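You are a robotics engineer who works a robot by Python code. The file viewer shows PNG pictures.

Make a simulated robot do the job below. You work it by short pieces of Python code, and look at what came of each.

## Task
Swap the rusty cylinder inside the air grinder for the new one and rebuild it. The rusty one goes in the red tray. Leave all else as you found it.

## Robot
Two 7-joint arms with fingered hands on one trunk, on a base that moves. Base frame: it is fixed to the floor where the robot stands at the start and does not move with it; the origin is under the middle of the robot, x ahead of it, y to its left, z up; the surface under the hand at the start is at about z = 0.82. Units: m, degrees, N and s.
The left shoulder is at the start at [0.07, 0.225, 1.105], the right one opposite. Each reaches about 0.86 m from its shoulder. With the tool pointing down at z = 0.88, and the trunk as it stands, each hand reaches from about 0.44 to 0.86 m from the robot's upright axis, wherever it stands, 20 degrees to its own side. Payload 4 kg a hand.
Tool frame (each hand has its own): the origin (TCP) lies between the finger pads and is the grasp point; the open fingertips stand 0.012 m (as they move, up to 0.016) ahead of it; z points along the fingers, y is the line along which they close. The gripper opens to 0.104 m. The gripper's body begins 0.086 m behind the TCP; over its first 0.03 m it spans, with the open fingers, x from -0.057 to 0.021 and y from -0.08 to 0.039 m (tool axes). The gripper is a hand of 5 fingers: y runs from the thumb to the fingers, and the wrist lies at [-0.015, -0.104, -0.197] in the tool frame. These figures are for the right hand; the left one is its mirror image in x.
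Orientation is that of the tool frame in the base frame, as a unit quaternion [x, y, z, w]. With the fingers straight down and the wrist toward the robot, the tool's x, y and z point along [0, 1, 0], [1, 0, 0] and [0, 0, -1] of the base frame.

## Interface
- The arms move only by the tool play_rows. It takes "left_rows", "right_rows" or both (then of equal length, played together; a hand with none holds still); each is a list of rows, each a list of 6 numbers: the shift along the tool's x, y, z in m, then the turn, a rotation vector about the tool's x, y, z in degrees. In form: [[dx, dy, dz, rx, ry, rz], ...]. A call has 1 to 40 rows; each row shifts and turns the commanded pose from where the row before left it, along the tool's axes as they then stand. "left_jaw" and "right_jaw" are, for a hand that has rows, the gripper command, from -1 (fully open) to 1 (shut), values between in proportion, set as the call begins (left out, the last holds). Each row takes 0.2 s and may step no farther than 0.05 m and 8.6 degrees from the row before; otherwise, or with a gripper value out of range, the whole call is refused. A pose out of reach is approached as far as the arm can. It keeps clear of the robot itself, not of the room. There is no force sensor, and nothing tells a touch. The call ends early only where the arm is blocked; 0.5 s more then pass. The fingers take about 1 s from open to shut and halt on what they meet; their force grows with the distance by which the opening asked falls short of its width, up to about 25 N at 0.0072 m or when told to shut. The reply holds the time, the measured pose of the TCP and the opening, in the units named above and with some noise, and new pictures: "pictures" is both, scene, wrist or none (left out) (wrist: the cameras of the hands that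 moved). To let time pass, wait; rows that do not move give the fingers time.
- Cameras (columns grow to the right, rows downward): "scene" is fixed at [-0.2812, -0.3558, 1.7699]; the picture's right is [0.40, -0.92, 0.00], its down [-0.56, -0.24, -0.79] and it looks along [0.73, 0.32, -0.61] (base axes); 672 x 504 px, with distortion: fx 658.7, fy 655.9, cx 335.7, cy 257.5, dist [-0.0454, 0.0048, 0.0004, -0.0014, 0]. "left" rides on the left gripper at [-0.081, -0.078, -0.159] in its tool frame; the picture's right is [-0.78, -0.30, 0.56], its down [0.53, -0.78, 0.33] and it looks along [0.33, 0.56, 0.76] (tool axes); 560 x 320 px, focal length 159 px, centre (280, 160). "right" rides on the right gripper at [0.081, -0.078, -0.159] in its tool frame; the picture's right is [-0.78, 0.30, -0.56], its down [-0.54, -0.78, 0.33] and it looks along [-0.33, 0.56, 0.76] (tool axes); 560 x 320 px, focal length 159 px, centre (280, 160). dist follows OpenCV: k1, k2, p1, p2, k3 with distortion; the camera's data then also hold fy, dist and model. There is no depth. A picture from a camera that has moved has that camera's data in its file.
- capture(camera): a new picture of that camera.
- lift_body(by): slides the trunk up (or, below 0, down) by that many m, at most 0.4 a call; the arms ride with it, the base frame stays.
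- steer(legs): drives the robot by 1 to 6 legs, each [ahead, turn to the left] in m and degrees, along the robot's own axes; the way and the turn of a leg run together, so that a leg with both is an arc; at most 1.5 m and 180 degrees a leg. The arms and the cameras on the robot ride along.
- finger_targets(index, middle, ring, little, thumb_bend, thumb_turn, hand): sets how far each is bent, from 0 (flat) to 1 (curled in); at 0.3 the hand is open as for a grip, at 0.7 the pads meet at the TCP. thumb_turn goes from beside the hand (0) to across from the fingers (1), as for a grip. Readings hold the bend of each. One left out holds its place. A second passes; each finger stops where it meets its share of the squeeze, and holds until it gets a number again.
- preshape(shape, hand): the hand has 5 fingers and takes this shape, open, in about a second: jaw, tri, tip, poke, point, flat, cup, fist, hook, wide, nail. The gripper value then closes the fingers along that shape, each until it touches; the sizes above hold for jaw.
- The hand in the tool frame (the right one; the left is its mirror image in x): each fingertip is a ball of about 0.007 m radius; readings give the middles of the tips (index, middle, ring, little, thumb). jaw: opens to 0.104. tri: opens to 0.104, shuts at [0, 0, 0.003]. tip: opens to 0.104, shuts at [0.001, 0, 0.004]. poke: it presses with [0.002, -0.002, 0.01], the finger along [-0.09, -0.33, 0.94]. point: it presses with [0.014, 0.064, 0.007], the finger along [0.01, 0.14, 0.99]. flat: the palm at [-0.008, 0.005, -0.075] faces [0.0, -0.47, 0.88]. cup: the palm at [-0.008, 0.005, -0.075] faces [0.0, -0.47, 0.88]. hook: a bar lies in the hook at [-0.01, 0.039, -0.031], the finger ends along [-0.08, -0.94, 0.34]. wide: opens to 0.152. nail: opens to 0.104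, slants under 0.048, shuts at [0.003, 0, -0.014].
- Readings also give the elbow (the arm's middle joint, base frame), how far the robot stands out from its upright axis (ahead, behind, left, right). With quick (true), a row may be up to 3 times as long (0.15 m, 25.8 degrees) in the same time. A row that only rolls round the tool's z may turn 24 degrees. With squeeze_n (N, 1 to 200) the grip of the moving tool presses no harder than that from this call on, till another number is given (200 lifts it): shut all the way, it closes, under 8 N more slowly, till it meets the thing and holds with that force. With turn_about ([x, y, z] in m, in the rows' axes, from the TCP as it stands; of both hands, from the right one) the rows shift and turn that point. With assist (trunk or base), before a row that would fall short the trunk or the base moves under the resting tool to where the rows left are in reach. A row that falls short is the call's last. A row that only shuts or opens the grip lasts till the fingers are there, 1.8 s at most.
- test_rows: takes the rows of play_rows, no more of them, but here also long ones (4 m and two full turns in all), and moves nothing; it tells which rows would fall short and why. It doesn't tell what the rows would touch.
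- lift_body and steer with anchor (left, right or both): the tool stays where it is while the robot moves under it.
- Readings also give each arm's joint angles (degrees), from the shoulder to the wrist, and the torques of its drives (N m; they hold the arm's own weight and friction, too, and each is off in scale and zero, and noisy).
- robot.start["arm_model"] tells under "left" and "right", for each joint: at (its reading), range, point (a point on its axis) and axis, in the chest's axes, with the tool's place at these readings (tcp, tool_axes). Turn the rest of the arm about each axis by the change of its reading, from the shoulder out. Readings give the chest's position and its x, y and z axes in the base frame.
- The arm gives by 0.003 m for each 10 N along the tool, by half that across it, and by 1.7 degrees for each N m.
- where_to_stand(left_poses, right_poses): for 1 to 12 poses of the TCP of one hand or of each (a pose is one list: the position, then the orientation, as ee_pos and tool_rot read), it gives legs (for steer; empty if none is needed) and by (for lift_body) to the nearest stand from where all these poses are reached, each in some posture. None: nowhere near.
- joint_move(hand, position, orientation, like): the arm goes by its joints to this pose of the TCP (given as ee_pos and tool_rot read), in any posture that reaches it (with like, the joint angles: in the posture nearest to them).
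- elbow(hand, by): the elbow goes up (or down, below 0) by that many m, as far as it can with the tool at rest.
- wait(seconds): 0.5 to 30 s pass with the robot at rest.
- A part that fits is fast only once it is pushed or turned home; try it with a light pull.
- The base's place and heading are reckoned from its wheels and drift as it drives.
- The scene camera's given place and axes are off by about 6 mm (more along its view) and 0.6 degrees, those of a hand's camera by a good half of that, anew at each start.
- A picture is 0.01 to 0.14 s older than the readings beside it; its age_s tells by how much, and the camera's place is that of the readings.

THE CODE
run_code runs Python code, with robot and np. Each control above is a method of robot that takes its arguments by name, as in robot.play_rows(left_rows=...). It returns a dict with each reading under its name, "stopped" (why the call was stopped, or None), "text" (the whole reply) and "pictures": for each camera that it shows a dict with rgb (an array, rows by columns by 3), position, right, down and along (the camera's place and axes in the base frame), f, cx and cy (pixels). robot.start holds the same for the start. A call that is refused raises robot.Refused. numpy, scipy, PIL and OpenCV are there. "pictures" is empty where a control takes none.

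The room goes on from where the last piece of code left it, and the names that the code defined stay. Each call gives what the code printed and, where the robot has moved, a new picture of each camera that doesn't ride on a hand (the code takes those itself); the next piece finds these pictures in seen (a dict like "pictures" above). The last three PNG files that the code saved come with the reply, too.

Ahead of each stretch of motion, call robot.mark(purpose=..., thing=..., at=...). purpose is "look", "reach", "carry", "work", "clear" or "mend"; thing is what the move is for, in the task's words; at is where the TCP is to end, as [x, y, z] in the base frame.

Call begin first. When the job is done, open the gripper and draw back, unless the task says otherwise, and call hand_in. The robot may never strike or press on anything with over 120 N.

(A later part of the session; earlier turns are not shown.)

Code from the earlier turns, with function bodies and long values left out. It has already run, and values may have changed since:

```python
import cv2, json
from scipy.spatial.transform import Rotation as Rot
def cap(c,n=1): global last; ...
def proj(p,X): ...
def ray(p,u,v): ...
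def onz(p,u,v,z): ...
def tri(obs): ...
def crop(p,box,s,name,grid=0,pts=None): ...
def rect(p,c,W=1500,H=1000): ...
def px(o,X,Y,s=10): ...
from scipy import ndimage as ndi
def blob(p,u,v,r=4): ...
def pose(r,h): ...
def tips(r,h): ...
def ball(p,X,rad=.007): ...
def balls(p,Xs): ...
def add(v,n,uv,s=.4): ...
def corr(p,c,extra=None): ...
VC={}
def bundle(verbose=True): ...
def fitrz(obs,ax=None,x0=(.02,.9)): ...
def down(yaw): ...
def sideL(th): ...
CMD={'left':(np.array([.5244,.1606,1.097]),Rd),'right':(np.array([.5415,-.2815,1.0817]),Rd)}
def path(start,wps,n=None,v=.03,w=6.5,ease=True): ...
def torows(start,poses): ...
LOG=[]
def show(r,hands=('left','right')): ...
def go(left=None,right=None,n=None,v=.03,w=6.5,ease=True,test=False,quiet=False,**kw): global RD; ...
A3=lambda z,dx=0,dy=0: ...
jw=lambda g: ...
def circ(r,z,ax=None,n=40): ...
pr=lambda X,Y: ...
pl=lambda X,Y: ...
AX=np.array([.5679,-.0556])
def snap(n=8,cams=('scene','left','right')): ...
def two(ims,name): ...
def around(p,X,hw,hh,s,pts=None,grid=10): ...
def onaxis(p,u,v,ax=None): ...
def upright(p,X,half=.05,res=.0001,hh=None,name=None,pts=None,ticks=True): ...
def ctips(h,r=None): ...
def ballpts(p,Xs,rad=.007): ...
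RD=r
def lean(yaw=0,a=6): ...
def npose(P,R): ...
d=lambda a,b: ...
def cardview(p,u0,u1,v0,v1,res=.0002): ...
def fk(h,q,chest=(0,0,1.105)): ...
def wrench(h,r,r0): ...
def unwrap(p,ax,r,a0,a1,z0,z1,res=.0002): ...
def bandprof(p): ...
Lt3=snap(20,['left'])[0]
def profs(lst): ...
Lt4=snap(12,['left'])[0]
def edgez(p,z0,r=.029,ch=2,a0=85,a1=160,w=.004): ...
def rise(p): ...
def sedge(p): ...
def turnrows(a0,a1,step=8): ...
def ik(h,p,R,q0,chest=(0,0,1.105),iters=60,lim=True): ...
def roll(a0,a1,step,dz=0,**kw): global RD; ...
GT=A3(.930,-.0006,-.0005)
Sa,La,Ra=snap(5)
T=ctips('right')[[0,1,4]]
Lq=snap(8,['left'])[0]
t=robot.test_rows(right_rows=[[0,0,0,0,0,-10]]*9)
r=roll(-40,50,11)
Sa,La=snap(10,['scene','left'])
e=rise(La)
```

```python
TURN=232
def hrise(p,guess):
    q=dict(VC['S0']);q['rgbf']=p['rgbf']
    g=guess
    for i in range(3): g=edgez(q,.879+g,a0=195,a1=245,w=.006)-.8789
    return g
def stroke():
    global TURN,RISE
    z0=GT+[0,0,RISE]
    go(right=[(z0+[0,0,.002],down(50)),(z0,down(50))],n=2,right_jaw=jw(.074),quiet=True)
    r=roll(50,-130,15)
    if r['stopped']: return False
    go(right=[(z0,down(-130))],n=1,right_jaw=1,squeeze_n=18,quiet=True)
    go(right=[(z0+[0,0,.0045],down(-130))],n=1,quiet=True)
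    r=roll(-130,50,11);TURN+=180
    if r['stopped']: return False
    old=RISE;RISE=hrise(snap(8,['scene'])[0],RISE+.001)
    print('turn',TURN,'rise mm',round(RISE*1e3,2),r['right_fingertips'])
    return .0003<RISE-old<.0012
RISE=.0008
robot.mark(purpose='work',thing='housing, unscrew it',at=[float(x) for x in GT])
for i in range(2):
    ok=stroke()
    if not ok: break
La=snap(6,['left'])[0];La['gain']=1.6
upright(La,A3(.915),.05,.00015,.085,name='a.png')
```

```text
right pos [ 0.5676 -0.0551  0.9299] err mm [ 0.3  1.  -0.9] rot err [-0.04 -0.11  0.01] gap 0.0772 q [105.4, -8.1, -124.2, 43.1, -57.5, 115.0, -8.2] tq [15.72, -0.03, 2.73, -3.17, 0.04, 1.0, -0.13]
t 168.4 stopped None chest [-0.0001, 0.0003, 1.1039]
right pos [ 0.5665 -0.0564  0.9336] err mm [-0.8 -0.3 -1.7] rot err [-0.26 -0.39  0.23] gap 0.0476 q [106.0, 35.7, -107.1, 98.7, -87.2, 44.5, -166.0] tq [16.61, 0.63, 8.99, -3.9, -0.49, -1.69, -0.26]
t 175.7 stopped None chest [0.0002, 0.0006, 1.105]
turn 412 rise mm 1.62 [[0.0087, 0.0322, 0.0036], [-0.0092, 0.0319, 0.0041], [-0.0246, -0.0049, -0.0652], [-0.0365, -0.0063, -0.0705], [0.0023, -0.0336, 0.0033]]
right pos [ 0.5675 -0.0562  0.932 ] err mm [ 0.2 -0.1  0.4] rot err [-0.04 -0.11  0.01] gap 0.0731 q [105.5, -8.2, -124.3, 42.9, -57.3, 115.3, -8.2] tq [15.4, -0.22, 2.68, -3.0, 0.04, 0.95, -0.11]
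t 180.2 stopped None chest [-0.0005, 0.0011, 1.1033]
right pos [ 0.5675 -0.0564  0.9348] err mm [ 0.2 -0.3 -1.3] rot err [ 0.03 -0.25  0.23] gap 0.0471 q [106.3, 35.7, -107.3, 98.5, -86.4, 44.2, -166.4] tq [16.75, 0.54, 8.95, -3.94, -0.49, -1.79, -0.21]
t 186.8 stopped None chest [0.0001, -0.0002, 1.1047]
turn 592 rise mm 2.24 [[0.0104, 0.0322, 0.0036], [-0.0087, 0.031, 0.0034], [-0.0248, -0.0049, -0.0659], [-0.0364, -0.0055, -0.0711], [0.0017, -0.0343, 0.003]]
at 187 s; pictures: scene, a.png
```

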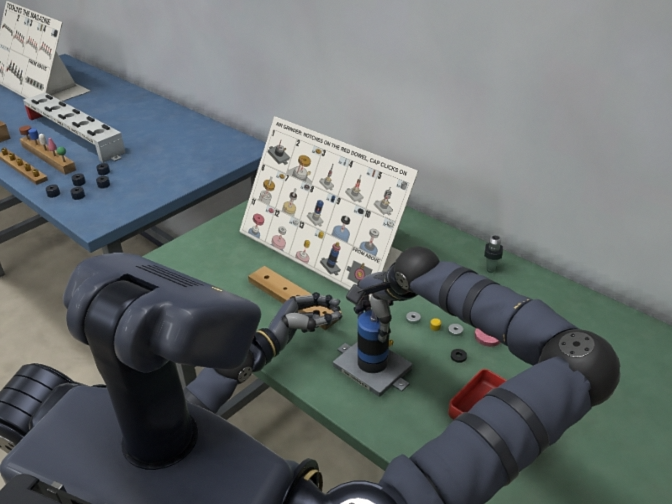

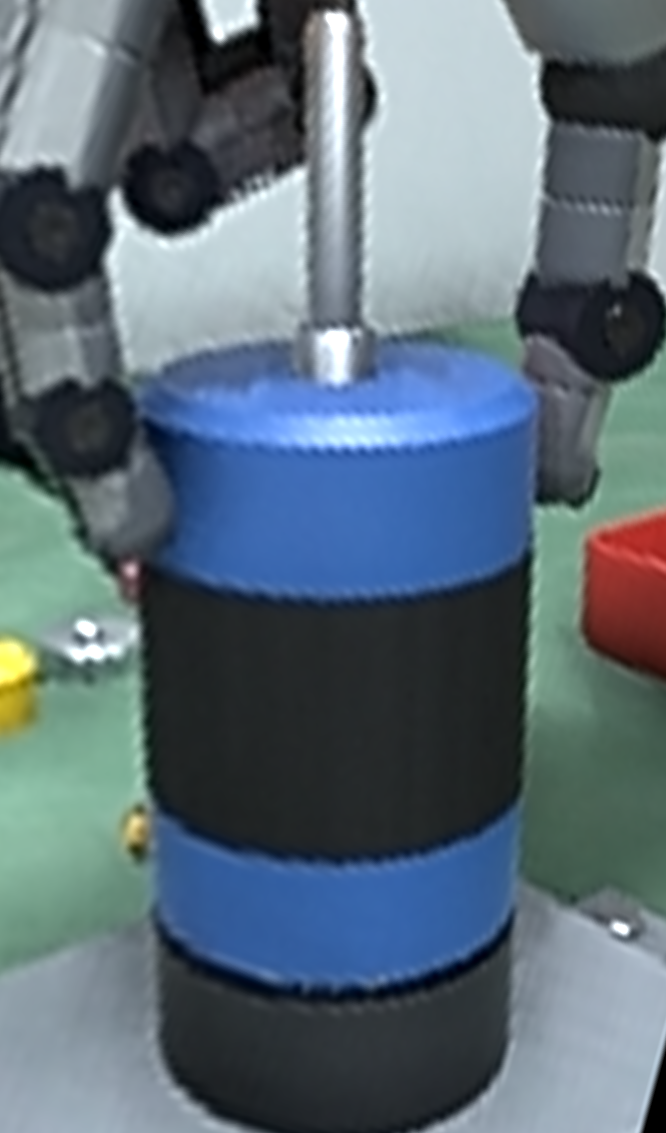

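```python
def stroke(pull=.0065):
    global TURN,RISE
    z0=GT+[0,0,RISE]
    go(right=[(z0+[0,0,.002],down(50)),(z0,down(50))],n=2,right_jaw=jw(.074),quiet=True)
    r=roll(50,-130,15)
    if r['stopped']: return False
    go(right=[(z0,down(-130))],n=1,right_jaw=1,squeeze_n=18,quiet=True)
    go(right=[(z0+[0,0,pull],down(-130))],n=1,quiet=True)
    r=roll(-130,50,11);TURN+=180
    if r['stopped']: return False
    old=RISE;RISE=hrise(snap(8,['scene'])[0],RISE+.002)
    print('turn',TURN,'rise mm',round(RISE*1e3,2),r['right_fingertips'])
    return .0003<RISE-old<.0012
robot.mark(purpose='work',thing='housing, unscrew it',at=[float(x) for x in GT])
for i in range(2):
    ok=stroke()
    if not ok: break
La=snap(6,['left'])[0];La['gain']=1.6
upright(La,A3(.915),.05,.00015,.085,name='a.png')
```

```text
right pos [ 0.5687 -0.0571  0.9337] err mm [ 1.4 -1.   1.5] rot err [-0.11  0.04 -0.35] gap 0.0729 q [105.7, -8.5, -125.0, 42.4, -56.6, 115.3, -8.5] tq [15.37, 0.11, 2.58, -3.34, -0.05, 0.98, -0.14]
t 191.2 stopped None chest [-0.0009, 0.0005, 1.1036]
right pos [ 0.5661 -0.0553  0.9376] err mm [-1.2  0.8 -1.1] rot err [-0.29 -0.14  0.12] gap 0.0474 q [106.5, 35.7, -106.9, 98.6, -86.5, 45.0, -166.1] tq [17.6, 0.34, 9.53, -4.8, -0.73, -1.89, -0.3]
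t 197.7 stopped None chest [0.0008, 0.0008, 1.104]
turn 772 rise mm 2.86 [[0.0087, 0.0332, 0.004], [-0.0089, 0.0316, 0.0033], [-0.0254, -0.005, -0.0651], [-0.0367, -0.0065, -0.0713], [0.002, -0.0339, 0.0027]]
right pos [ 0.5672 -0.0568  0.9341] err mm [-0.1 -0.7  1.2] rot err [-0.07  0.15 -0.39] gap 0.0759 q [105.2, -8.5, -124.7, 41.9, -57.0, 115.5, -8.6] tq [15.25, 0.59, 2.81, -2.93, -0.05, 1.1, -0.12]
t 202.1 stopped None chest [0.0007, -0.0002, 1.1058]
right pos [ 0.5649 -0.0552  0.9384] err mm [-2.4  0.9 -1. ] rot err [-0.15 -0.07  0.01] gap 0.0474 q [106.6, 35.6, -107.2, 98.9, -86.8, 44.8, -165.4] tq [17.22, 0.07, 8.64, -4.39, -0.77, -1.49, -0.26]
t 208.9 stopped None chest [0.0003, 0.0011, 1.1052]
turn 952 rise mm 3.76 [[0.0104, 0.0317, 0.0036], [-0.0077, 0.0325, 0.0033], [-0.0257, -0.0054, -0.065], [-0.0368, -0.0058, -0.071], [0.0016, -0.0336, 0.0035]]
at 209 s; pictures: scene, a.png
```

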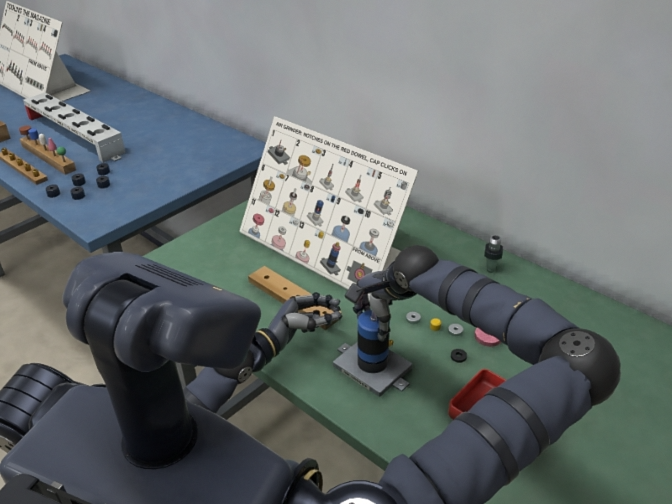

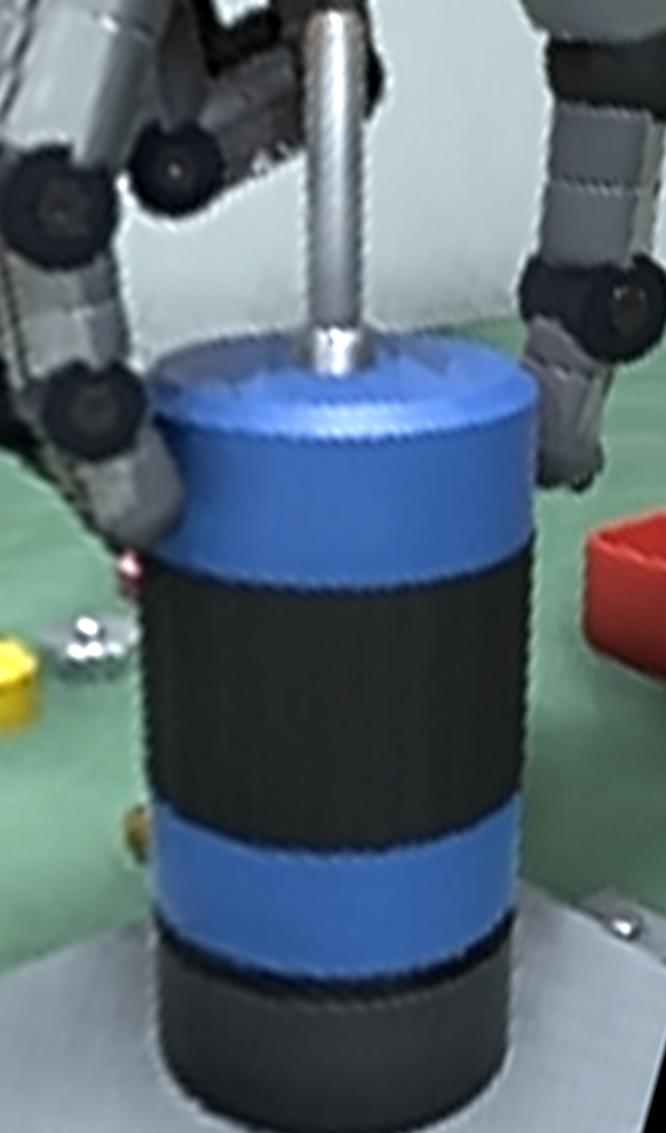

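```python
def stroke(pull=.005,test=.004):
    global TURN,RISE
    z0=GT+[0,0,RISE]
    go(right=[(z0+[0,0,.002],down(50)),(z0,down(50))],n=2,right_jaw=jw(.074),quiet=True)
    r=roll(50,-130,15)
    if r['stopped']: return False
    go(right=[(z0,down(-130))],n=1,right_jaw=1,squeeze_n=18,quiet=True)
    # helix: turn while rising, so that a light pull stays on
    n=24;t=np.arange(n+1)/n
    r=go(right=[(z0+[0,0,.002+(pull+test-.002)*u],down(-130+180*u)) for u in t[1:]],n=n,ease=False);TURN+=180
    if r['stopped']: return False
    old=RISE;RISE=hrise(snap(8,['scene'])[0],RISE+.002)
    print('turn',TURN,'rise mm',round(RISE*1e3,2),r['right_fingertips'])
    return .0003<RISE-old<.0012
robot.mark(purpose='work',thing='housing, unscrew it',at=[float(x) for x in GT])
for i in range(2):
    ok=stroke()
    if not ok: break
La=snap(6,['left'])[0];La['gain']=1.6
upright(La,A3(.915),.05,.00015,.085,name='a.png')
```

```text
right pos [ 0.5675 -0.0561  0.9355] err mm [0.2 0.  1.7] rot err [-0.07  0.15  0.01] gap 0.0724 q [105.5, -8.6, -124.8, 42.4, -56.8, 115.3, -8.5] tq [15.66, 0.67, 2.93, -3.14, 0.0, 1.14, -0.11]
t 213.4 stopped None chest [-0.0004, 0.0002, 1.1058]
right pos [ 0.5679 -0.0554  0.944 ] err mm [0.6 0.7 1.2] rot err [ 0.32 -0.12  0.01] gap 0.0423 q [107.6, 35.6, -107.6, 98.2, -84.9, 44.3, -166.6] tq [13.78, -1.01, 7.07, -2.45, 0.05, -1.02, -0.12]
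t 220.0 stopped None chest [0.0014, 0.0, 1.1056]
turn 1132 rise mm 11.95 [[0.0104, 0.0294, 0.0037], [-0.0093, 0.0309, 0.0032], [-0.0247, -0.0046, -0.0663], [-0.0374, -0.0048, -0.0712], [-0.0003, -0.03, 0.0035]]
at 220 s; pictures: scene, a.png
```

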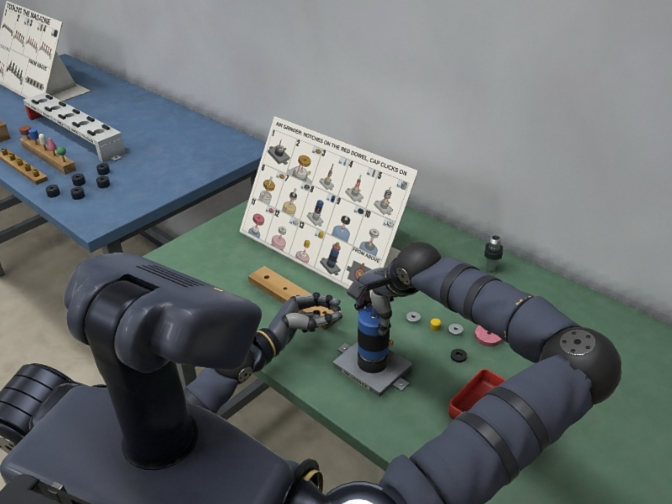

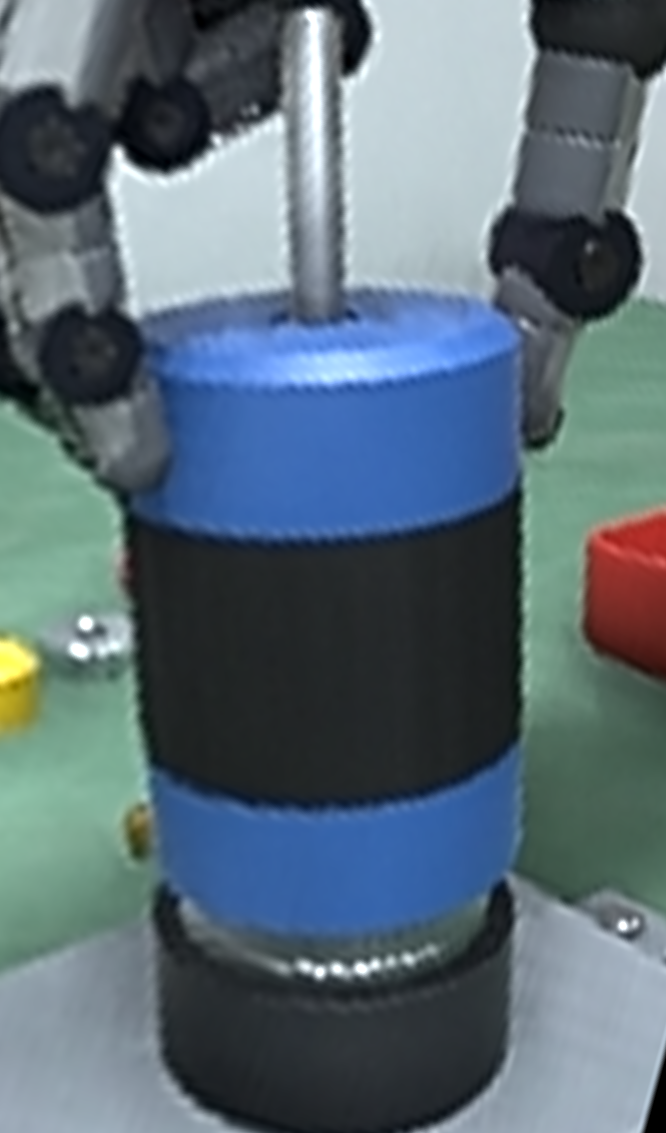

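```python
def latframe(p,ax=None):
    ax=AX if ax is None else ax
    d=np.r_[ax-p['position'][:2],0];d/=np.linalg.norm(d);return d,np.cross(d,[0,0,1.])
def latedge(p,z0,z1,s0,w=.004,ax=None):
    ax=AX if ax is None else ax
    d,a=latframe(p,ax);s=np.arange(s0-w,s0+w,.00005);zz=np.arange(z0,z1+1e-9,.0004)
    X=(np.r_[ax,0]+s[None,:,None]*a+zz[:,None,None]*np.array([0,0,1.])).reshape(-1,3)
    uv=proj(p,X).astype(np.float32).reshape(len(zz),len(s),2)
    g=cv2.remap(p['rgbf'],uv[...,0].copy(),uv[...,1].copy(),cv2.INTER_CUBIC).mean(0)
    gr=np.linalg.norm(np.gradient(ndi.gaussian_filter1d(g,4,axis=0),axis=0),axis=1)
    k=np.argmax(gr);m=np.clip(gr-.5*gr[k],0,None);lab,_=ndi.label(m>0);m=m*(lab==lab[k])
    return (m*s).sum()/m.sum()
def latc(p,z0,z1,r,c=0,w=.004,ax=None):
    l=latedge(p,z0,z1,c-r,w,ax);rr=latedge(p,z0,z1,c+r,w,ax)
    return round((l+rr)/2*1e3,2),round((rr-l)*1e3,1)
Sa,La,Ra=snap(14);La['gain']=1.6
for n,p in(('L',La),('S',Sa)):
    print(n,latframe(p)[1].round(2),'base',latc(p,.834,.850,.029),[(z,latc(p,z,z+.008,.0295)) for z in(.872,.882,.895,.905,.915)])
    print('   spindle',[(z,latc(p,z,z+.008,.004,-.002 if n=='L' else 0,.003)) for z in(.965,.98)])
print('S0 ref',latc(VC['S0'],.834,.850,.029),[(z,latc(VC['S0'],z,z+.008,.0295)) for z in(.872,.882,.895,.905,.915)])
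two([upright(Sa,A3(.915),.05,.00015,.085)[0],upright(Ra,A3(.93),.06,.00018,.085)[0]],'a.png')
```

```text
L [-0.85 -0.53  0.  ] base (np.float64(0.12), np.float64(58.5)) [(0.872, (np.float64(0.5), np.float64(58.8))), (0.882, (np.float64(-0.31), np.float64(58.8))), (0.895, (np.float64(-0.76), np.float64(59.4))), (0.905, (np.float64(-1.11), np.float64(59.4))), (0.915, (np.float64(-1.55), np.float64(59.4)))]
   spindle [(0.965, (np.float64(-2.49), np.float64(7.7))), (0.98, (np.float64(-3.81), np.float64(6.5)))]
S [ 0.33 -0.94  0.  ] base (np.float64(-0.08), np.float64(56.2)) [(0.872, (np.float64(1.0), np.float64(57.8))), (0.882, (np.float64(1.01), np.float64(58.5))), (0.895, (np.float64(0.91), np.float64(59.0))), (0.905, (np.float64(1.07), np.float64(59.5))), (0.915, (np.float64(0.89), np.float64(59.6)))]
   spindle [(0.965, (np.float64(0.07), np.float64(7.1))), (0.98, (np.float64(1.06), np.float64(10.1)))]
S0 ref (np.float64(0.7), np.float64(58.3)) [(0.872, (np.float64(1.0), np.float64(59.1))), (0.882, (np.float64(0.8), np.float64(58.7))), (0.895, (np.float64(0.55), np.float64(58.7))), (0.905, (np.float64(0.56), np.float64(59.9))), (0.915, (np.float64(0.32), np.float64(58.3)))]
at 220 s; pictures: a.png
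```

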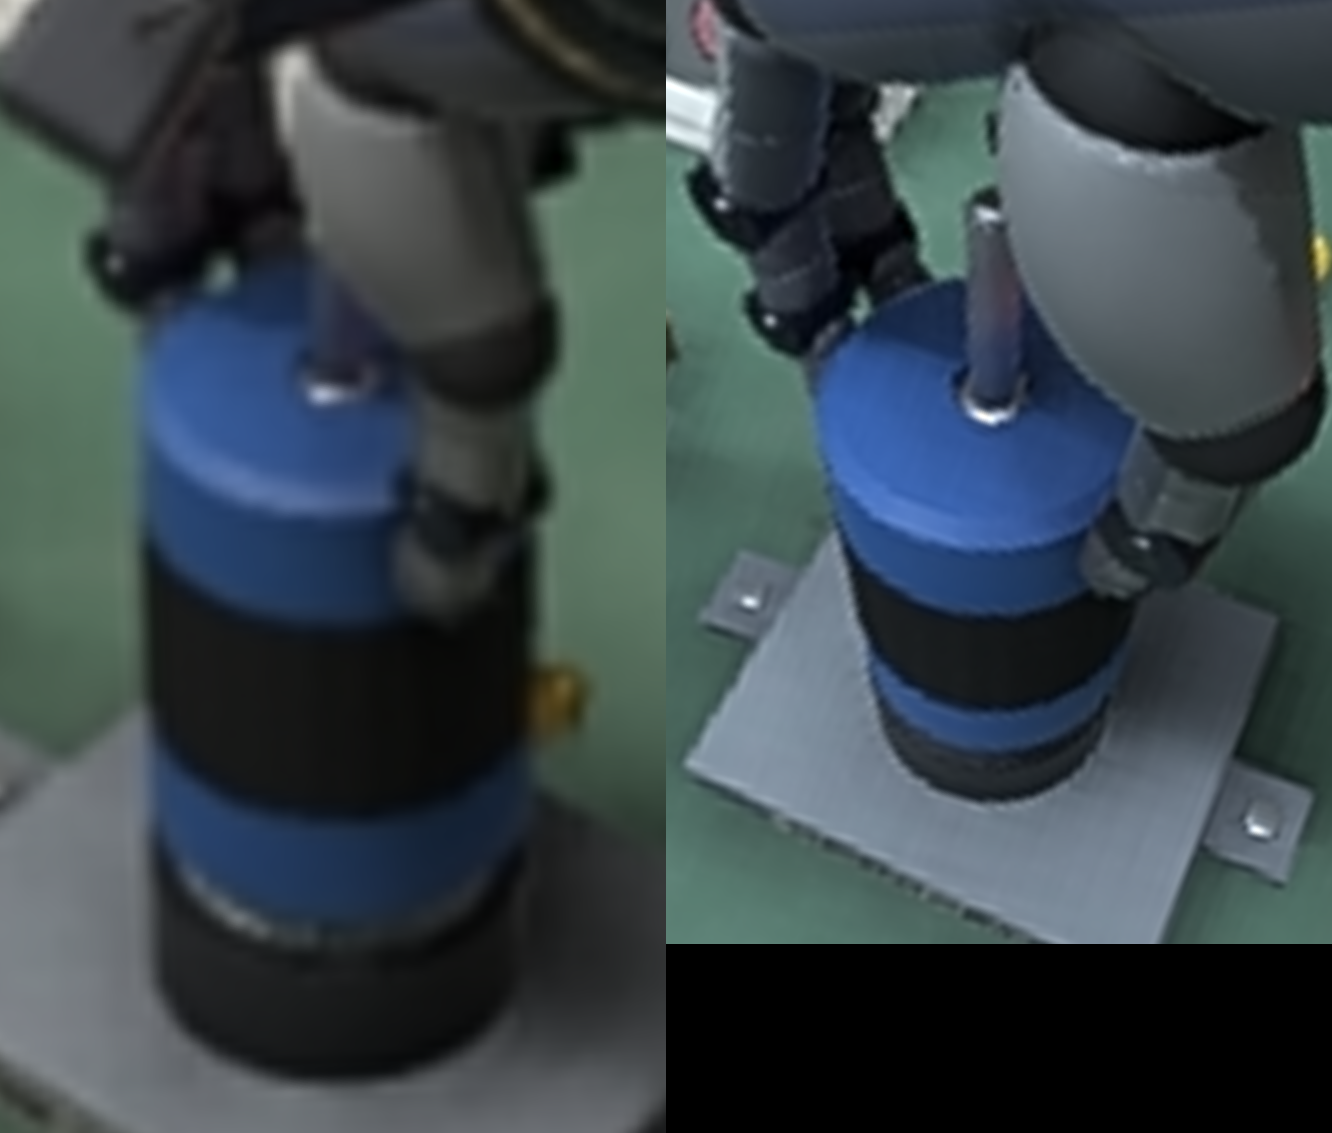

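```python
def about(pose_,piv,rv,shift=(0,0,0)):
    Q=Rot.from_rotvec(np.radians(rv));p,R=pose_
    return (np.array(piv)+Q.apply(p-np.array(piv))+np.array(shift),Q*R)
def hmeas(dz,Sa,La,zs=(.860,.870,.883,.893,.903),r=.0295):
    out=[]
    bl=latc(La,.834,.850,.029)[0]
    L=[latc(La,z+dz,z+dz+.008,r)[0]-bl for z in zs];S=[latc(Sa,z+dz,z+dz+.008,r)[0]-.65 for z in zs]
    zc=np.array(zs)+dz+.004
    print('L',np.round(L,2),'S',np.round(S,2))
    A=np.array([latframe(La)[1][:2],latframe(Sa)[1][:2]])
    fl=np.polyfit(zc-(.856+dz),L,1);fs=np.polyfit(zc-(.856+dz),S,1)
    off=np.linalg.solve(A,[fl[1],fs[1]]);t=np.linalg.solve(A,[fl[0],fs[0]])/1e3
    print('foot offset mm',off.round(2),'lean deg',np.degrees(t).round(2));return off/1e3,t
robot.mark(purpose='carry',thing='housing, off the motor',at=[float(x) for x in A3(1.085)])
p1=about(CMD['right'],A3(.873),[0,-2.2,0])
p2=(p1[0]+[0,0,.015],p1[1])
r=go(right=[p1,p2],n=6)
print(r['right_fingertips'])
Sa,La,Ra=snap(10);La['gain']=1.6
hmeas(.027,Sa,La)
two([upright(La,A3(.915),.05,.00015,.085)[0],upright(Sa,A3(.915),.05,.00015,.085)[0]],'a.png')
```

```text
right pos [ 0.5656 -0.0563  0.9572] err mm [ 1.  -0.2 -0.5] rot err [ 0.13  0.2  -0.13] gap 0.0423 q [110.1, 36.1, -108.4, 100.0, -85.9, 44.0, -164.9] tq [13.41, -1.7, 7.09, -2.36, 0.02, -0.9, -0.1]
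t 221.7 stopped None chest [0.0015, 0.0001, 1.1053]
[[0.0104, 0.0294, 0.0037], [-0.0093, 0.0309, 0.0032], [-0.0247, -0.0046, -0.0663], [-0.0374, -0.0048, -0.0712], [-0.0003, -0.03, 0.0035]]
L [0.9  0.7  0.51 0.37 0.16] S [0.96 0.7  0.48 0.33 0.17]
foot offset mm [-0.41 -1.27] lean deg [0.36 1.21]
at 222 s; pictures: scene, a.png
```

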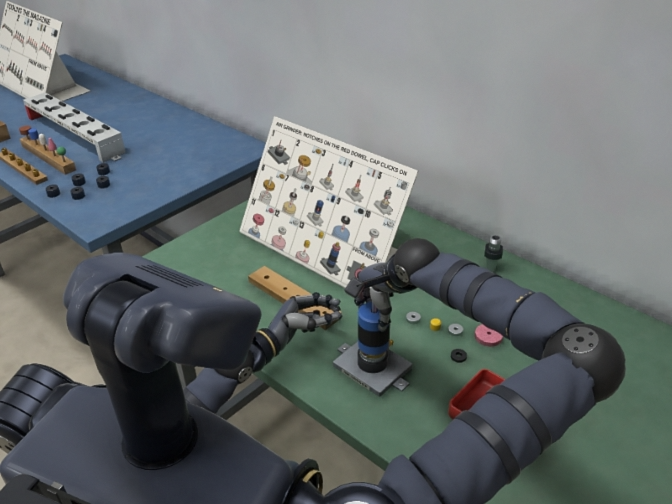

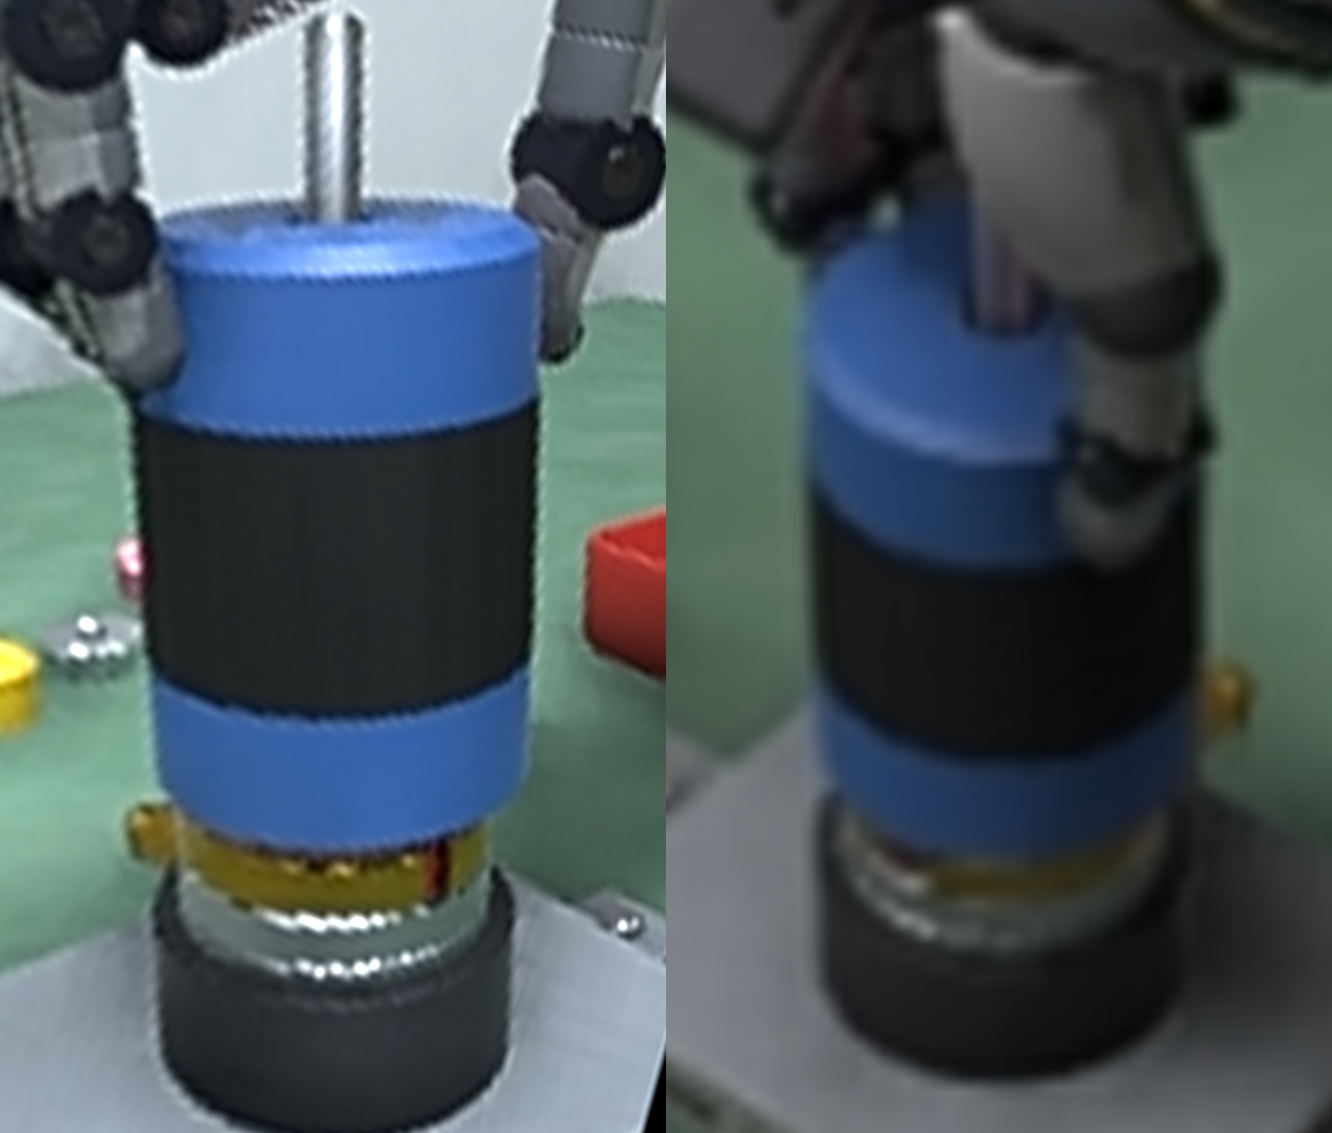

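```python
p1=about(CMD['right'],A3(.95),[.6,-.2,0])
go(right=[(p1[0]+[0,0,.125],p1[1])],n=10,test=True)
r=go(right=[(p1[0]+[0,0,.005],p1[1]),(p1[0]+[0,0,.055],p1[1])],n=10)
Sa,La,Ra=snap(10);La['gain']=1.6
hmeas(.082,Sa,La,zs=(.860,.870,.883,.893))
two([upright(La,A3(.935),.05,.00016,.105)[0],upright(Sa,A3(.935),.05,.00016,.105)[0]],'a.png')
```

```text
10 every row is in reach
right fingertips at the last pose, as now bent (base frame): [[0.576, -0.027, 1.081], [0.592, -0.039, 1.082], [0.578, -0.077, 1.151], [0.587, -0.085, 1.156], [0.545, -0.08, 1.08]]
right pos [ 0.5648 -0.0579  1.0157] err mm [ 0.2 -1.7  3. ] rot err [-0.27 -0.04 -0.02] gap 0.0419 q [114.0, 36.3, -104.0, 98.3, -80.4, 50.0, -167.6] tq [13.68, -2.0, 7.02, -2.74, 0.06, -1.06, -0.12]
t 224.0 stopped None chest [0.0014, 0.0, 1.1053]
L [1.72 1.43 1.28 1.22] S [ 0.58  0.08 -0.11 -0.22]
foot offset mm [-1.36 -1.16] lean deg [0.09 1.43]
at 224 s; pictures: scene, a.png
```

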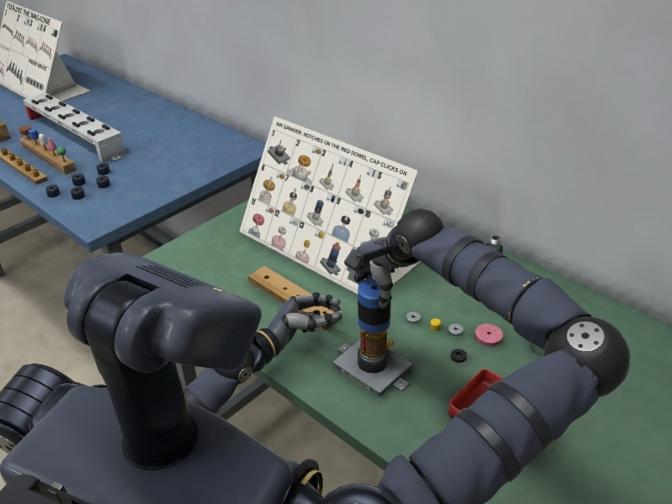

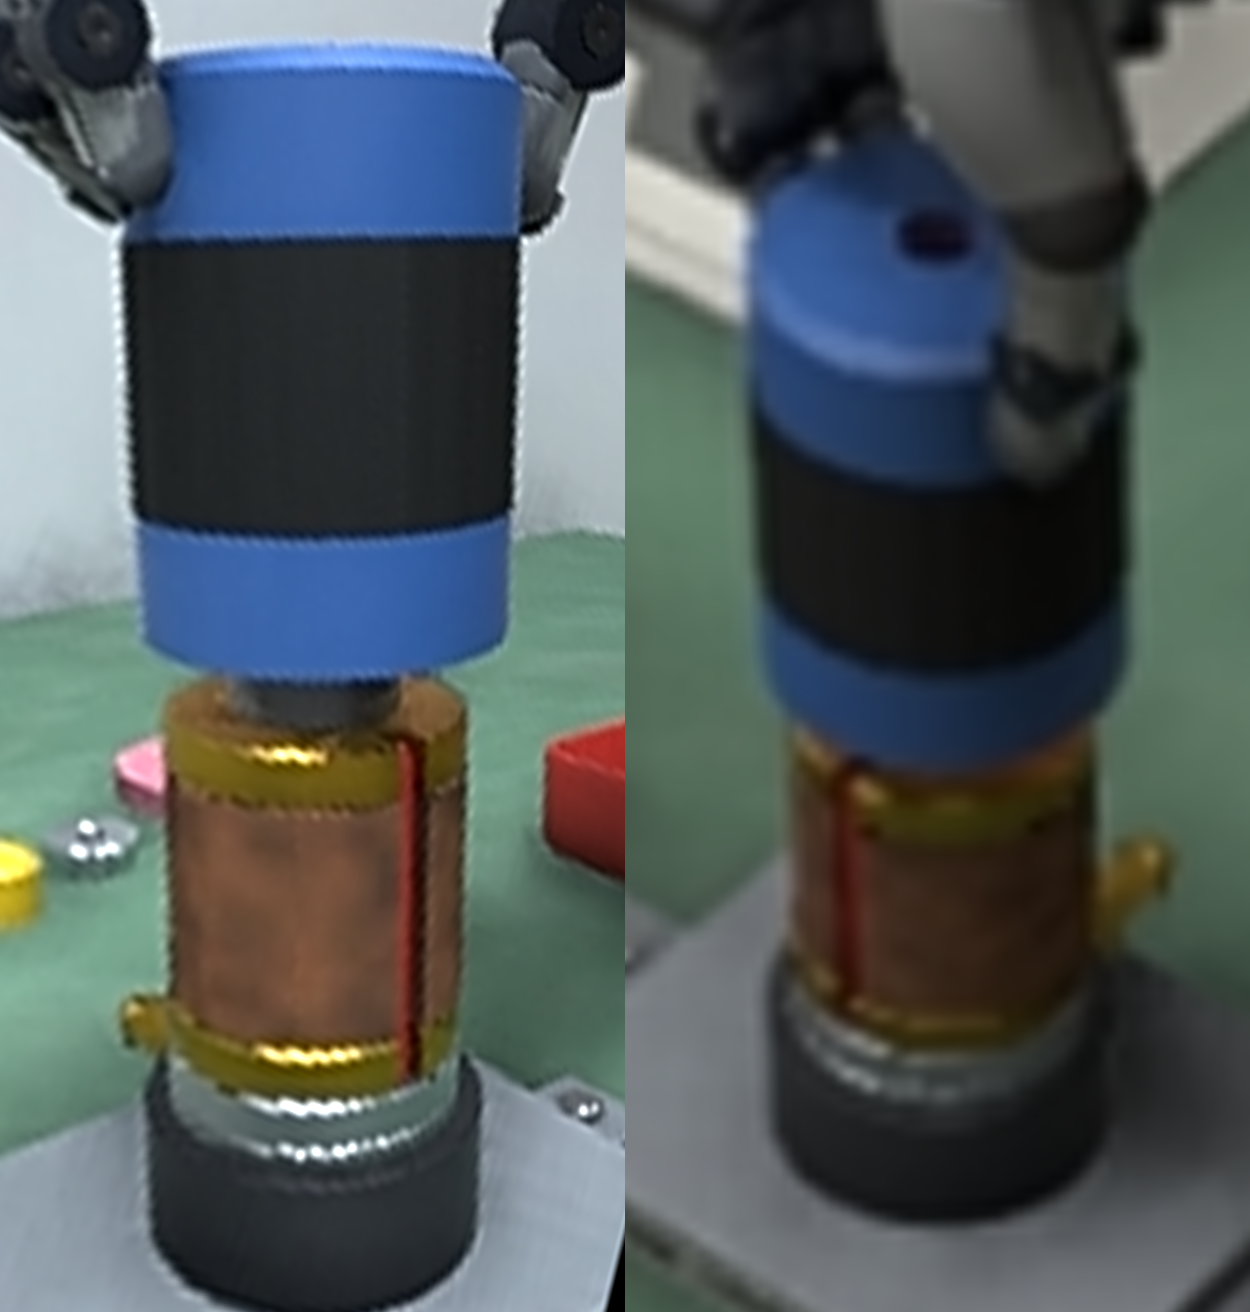

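```python
def edz(p,z0,r,a0=95,a1=150,w=.004,ax=None,ch=None):
    u=unwrap(p,AX if ax is None else ax,r,a0,a1,z0-w,z0+w,.00005).mean(1)
    zz=np.arange(z0+w,z0-w,-.00005)[:len(u)]
    g=np.linalg.norm(np.gradient(u,axis=0),axis=1);k=np.argmax(g);g=np.clip(g-.4*g.max(),0,None);lab,_=ndi.label(g>0);g=g*(lab==lab[k])
    return round((g*zz).sum()/g.sum(),5)
print('base foot',edz(La,.831,.029),'base top',edz(La,.856,.029),'housing foot',edz(La,.940,.029),'band',edz(La,.961,.0295),edz(La,1.001,.0295),CMD['right'][0])
for z in(.864,.872,.911,.920): print(z,edz(La,z,.0245,w=.003))
HUP=CMD['right']
foot=CMD['right'][0][2]-(edz(La,.961,.0295)-.0215);print('foot below tcp',foot)
Rz=lambda a:Rot.from_euler('z',a,degrees=True)
HP=np.array([.465,-.165,.8200+foot]);RHP=Rz(-20)*HUP[1]
w=[(HUP[0]+[0,0,.07],HUP[1]),(HUP[0]+[-.03,-.03,.075],Rz(-5)*HUP[1]),(HP+[.005,.005,.12],RHP),(HP+[0,0,.02],RHP),(HP+[0,0,.005],RHP),(HP,RHP)]
go(right=w,n=22,test=True)
```

```text
base foot 0.83318 base top 0.85702 housing foot 0.93925 band 0.95936 0.99878 [ 0.56459585 -0.05618036  1.01266517]
0.864 0.86189
0.872 0.86973
0.911 0.91006
0.92 0.91794
foot below tcp 0.0748051685266723
22 every row is in reach
right fingertips at the last pose, as now bent (base frame): [[0.486, -0.142, 0.893], [0.496, -0.158, 0.894], [0.471, -0.189, 0.963], [0.476, -0.2, 0.968], [0.439, -0.18, 0.892]]
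at 224 s; pictures: scene
```

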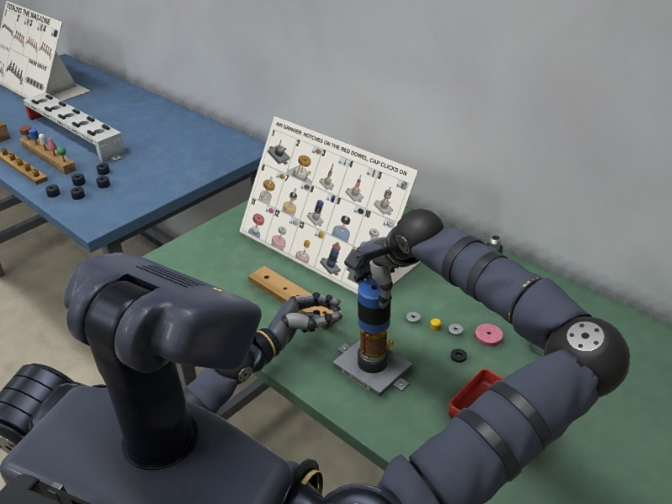

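```python
robot.mark(purpose='carry',thing='housing, to the bench',at=[float(x) for x in HP])
r=go(right=[w[0]],n=6,quiet=True)
LHU=snap(6,['left'])[0]
r=go(right=w[1:],n=18)
print(r['right_fingertips'])
Sa,La,Ra=snap(10);La['gain']=1.6
two([upright(La,A3(.915),.05,.00015,.085)[0],upright(Sa,HP-[0,0,.04],.05,.00015,.085)[0]],'a.png')
crop(Ra,(0,0,560,320),2.5,'r.png',20)
```

```text
right pos [ 0.4656 -0.1655  0.8956] err mm [ 0.6 -0.5  0.8] rot err [ 0.07  0.06 -0.24] gap 0.0421 q [111.5, 59.9, -118.0, 130.7, -120.1, 49.2, -126.7] tq [9.59, -2.64, 5.95, -1.01, -0.35, -0.86, -0.07]
t 229.6 stopped None chest [0.0008, 0.0002, 1.1036]
[[0.009, 0.0303, 0.0036], [-0.0093, 0.0309, 0.0032], [-0.0247, -0.0046, -0.0663], [-0.0374, -0.0048, -0.0712], [0.0011, -0.0301, 0.0033]]
at 230 s; pictures: scene, a.png, r.png
```

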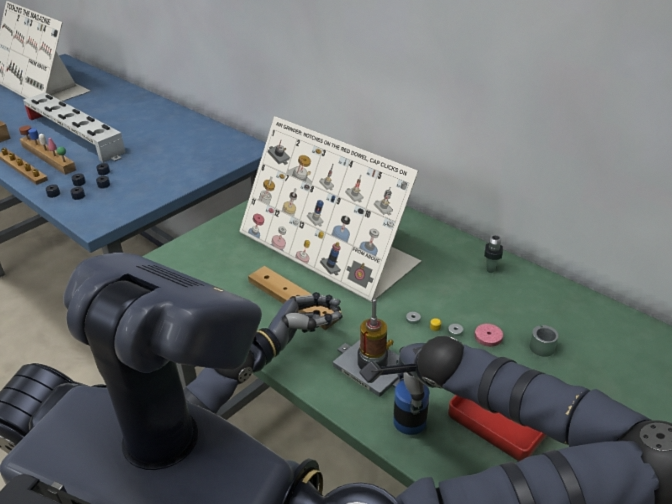

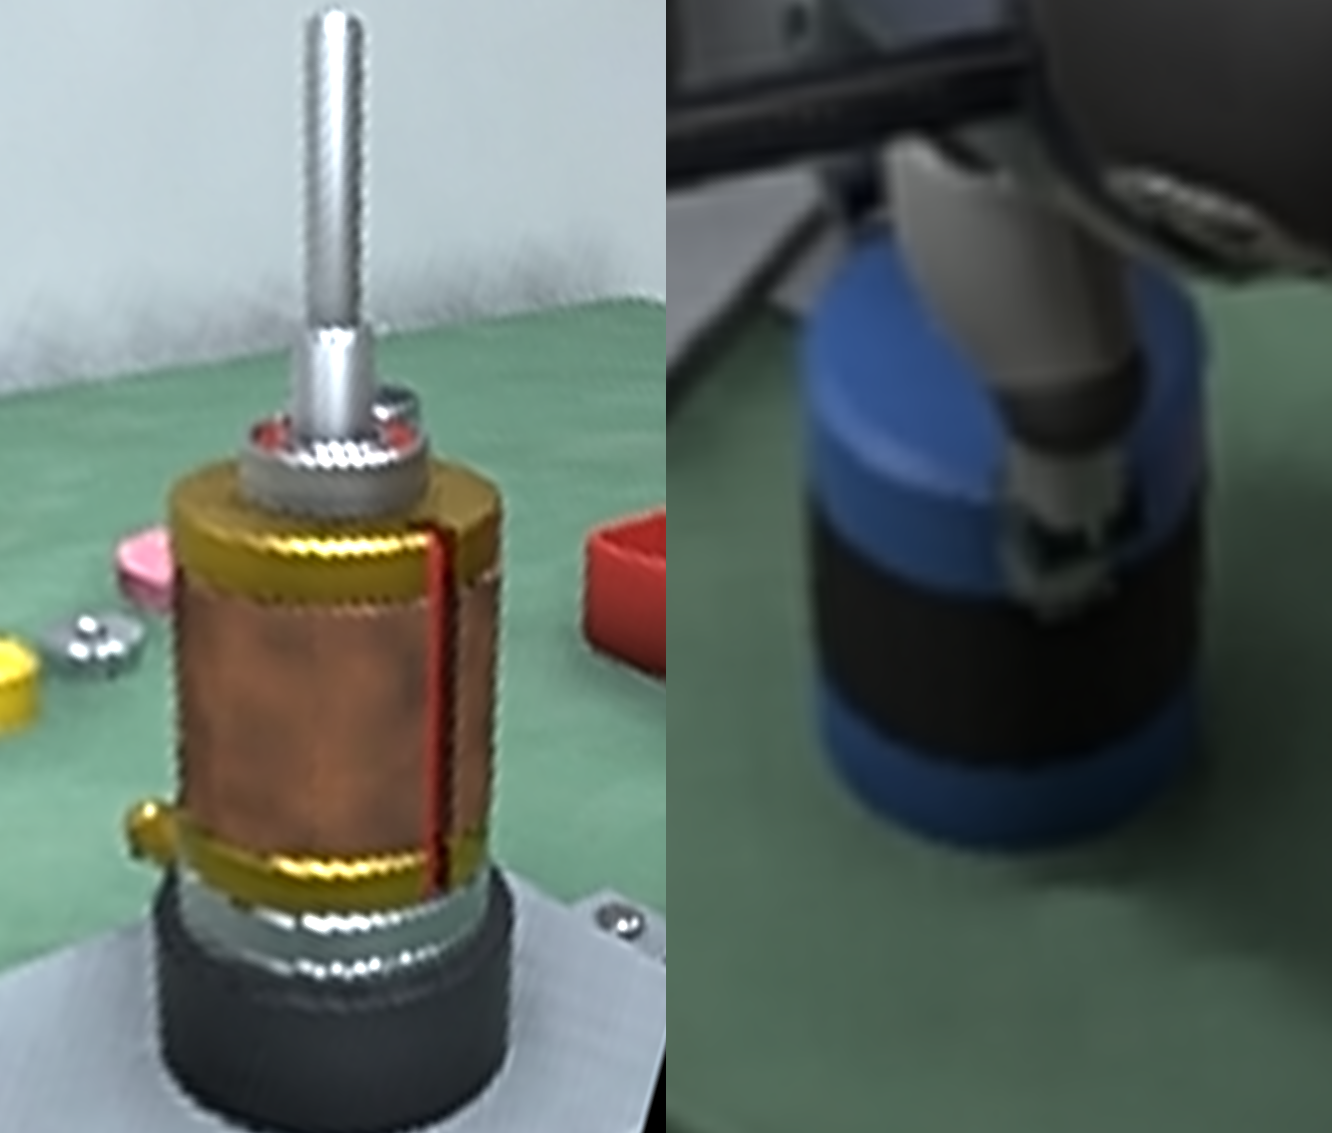

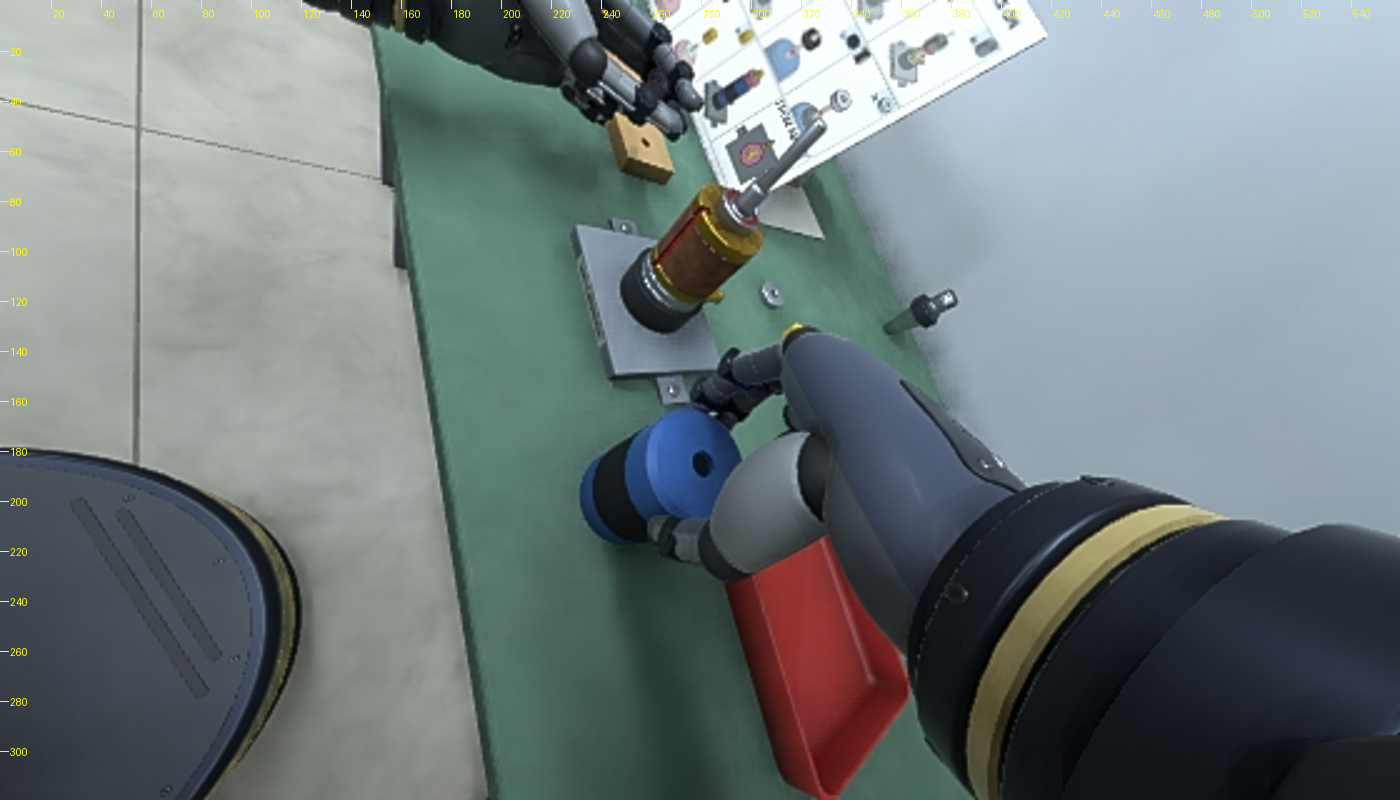

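```python
def tool_grid(p,pose_,xs=0):
    t,R=pose_
    pts=[t+R.apply([xs,y,z]) for y in np.arange(-.04,.041,.01) for z in np.arange(-.11,-.049,.01)]
    return np.array(pts)
Lt3['gain']=2.5;Lt4['gain']=2.5
ps=(A3(.9325,-.0012,-.0007),down(24))
a=upright(Lt3,A3(1.0),.06,.00016,.05,pts=tool_grid(Lt3,ps))[0]
ps=(A3(.9325,-.0012,-.0007),down(52))
b=upright(Lt4,A3(1.0),.06,.00016,.05,pts=tool_grid(Lt4,ps))[0]
two([a,b],'a.png')
```

```text
at 230 s; pictures: a.png
```

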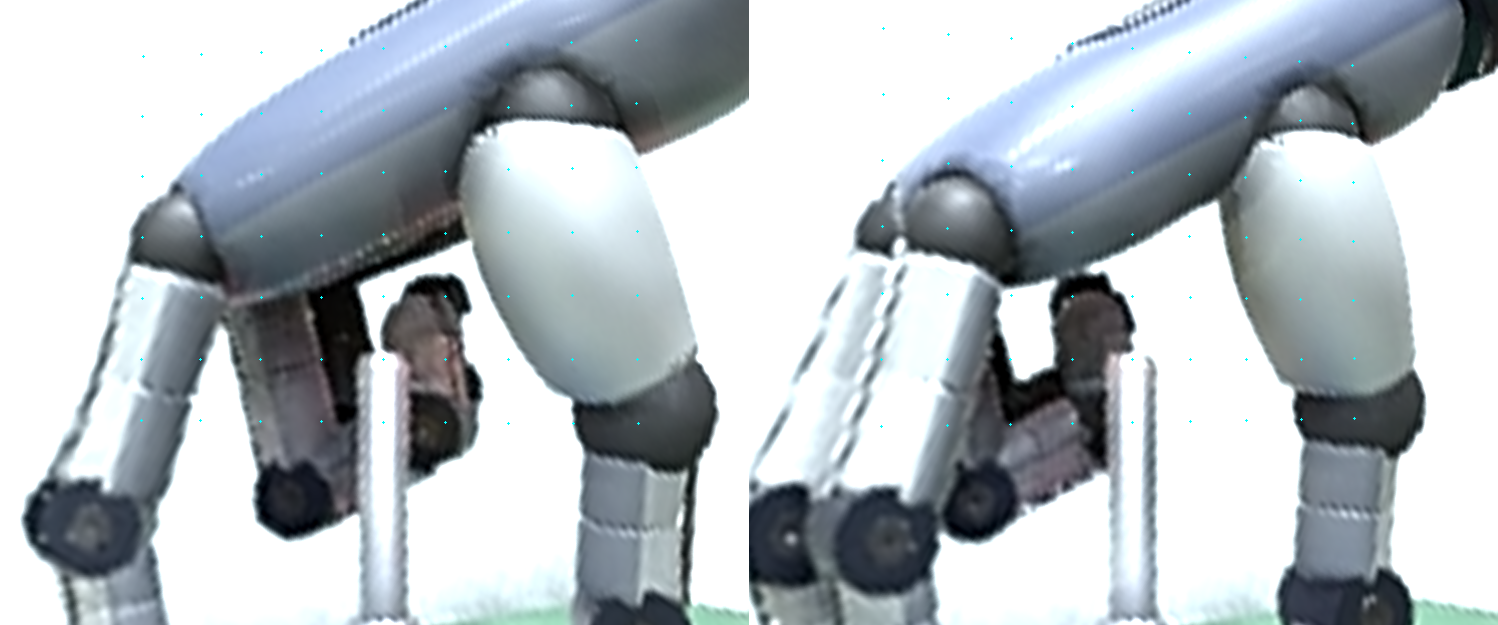

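```python
AXC=AX+[-.0006,-.0005]
C3=lambda z,dx=0,dy=0:np.array([AXC[0]+dx,AXC[1]+dy,z])
PT=np.array([0,.0008,.0035])
def tpose(P,R): return (np.array(P,float)-R.apply(PT),R)
RC=lean(30,25);zC=RC.apply([0,0,1]);GCy=C3(.897)
robot.mark(purpose='clear',thing='housing',at=[float(x) for x in HP+[0,0,.06]])
w=[(HP+[0,0,.045],RHP),tpose(GCy-.11*zC,RC),tpose(GCy-.03*zC,RC)]
go(right=w+[tpose(GCy,RC),tpose(GCy+[0,0,.14],RC),tpose([.535,-.317,1.0],RC),tpose([.535,-.317,.85],RC)],n=30,test=True)
r=go(right=[(HP,RHP)],n=2,right_jaw=jw(.074),quiet=True)
RHP1=snap(6,['right'])[0]
robot.mark(purpose='reach',thing='rusty cylinder',at=[float(x) for x in tpose(GCy,RC)[0]])
r=go(right=w[:1],n=3,quiet=True)
r=go(right=w[1:],n=12,right_jaw=jw(.066))
print(r['right_fingertips'])
Sa,La,Ra=snap(10);La['gain']=1.6
T=ctips('right')[[0,1,4]]
two([upright(La,A3(.935),.07,.0002,.085,pts=ballpts(La,T))[0],upright(Ra,A3(.92),.06,.00016,.068,pts=ballpts(Ra,T))[0]],'a.png')
```

```text
30 right hand would fall short: row 22, 23, 24, 25, 26, 27, 28, 29, 30 (row 22: joint 7 at its end (1 is at the shoulder); short by 0.023 m and 0.0 degrees; another posture of the arm reaches the last pose; with assist the robot looks for a place from which the rows are in reach)
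right fingertips at the last pose, as now bent (base frame): [[0.555, -0.296, 0.854], [0.564, -0.31, 0.847], [0.556, -0.365, 0.904], [0.562, -0.377, 0.903], [0.507, -0.332, 0.852]]
right pos [ 0.5744 -0.0703  0.9274] err mm [ 0.7 -1.5  0. ] rot err [ 0.16  0.15 -0.16] gap 0.0663 q [102.3, 41.8, -108.0, 95.0, -71.9, 36.6, -155.9] tq [13.64, -1.31, 6.59, -1.42, 0.25, -0.92, -0.14]
t 235.1 stopped None chest [-0.0006, 0.0002, 1.1037]
[[0.0089, 0.0401, 0.0041], [-0.0089, 0.0403, 0.0038], [-0.0249, -0.0069, -0.0554], [-0.0365, -0.0073, -0.0619], [0.0005, -0.0404, 0.0031]]
at 235 s; pictures: scene, a.png
```

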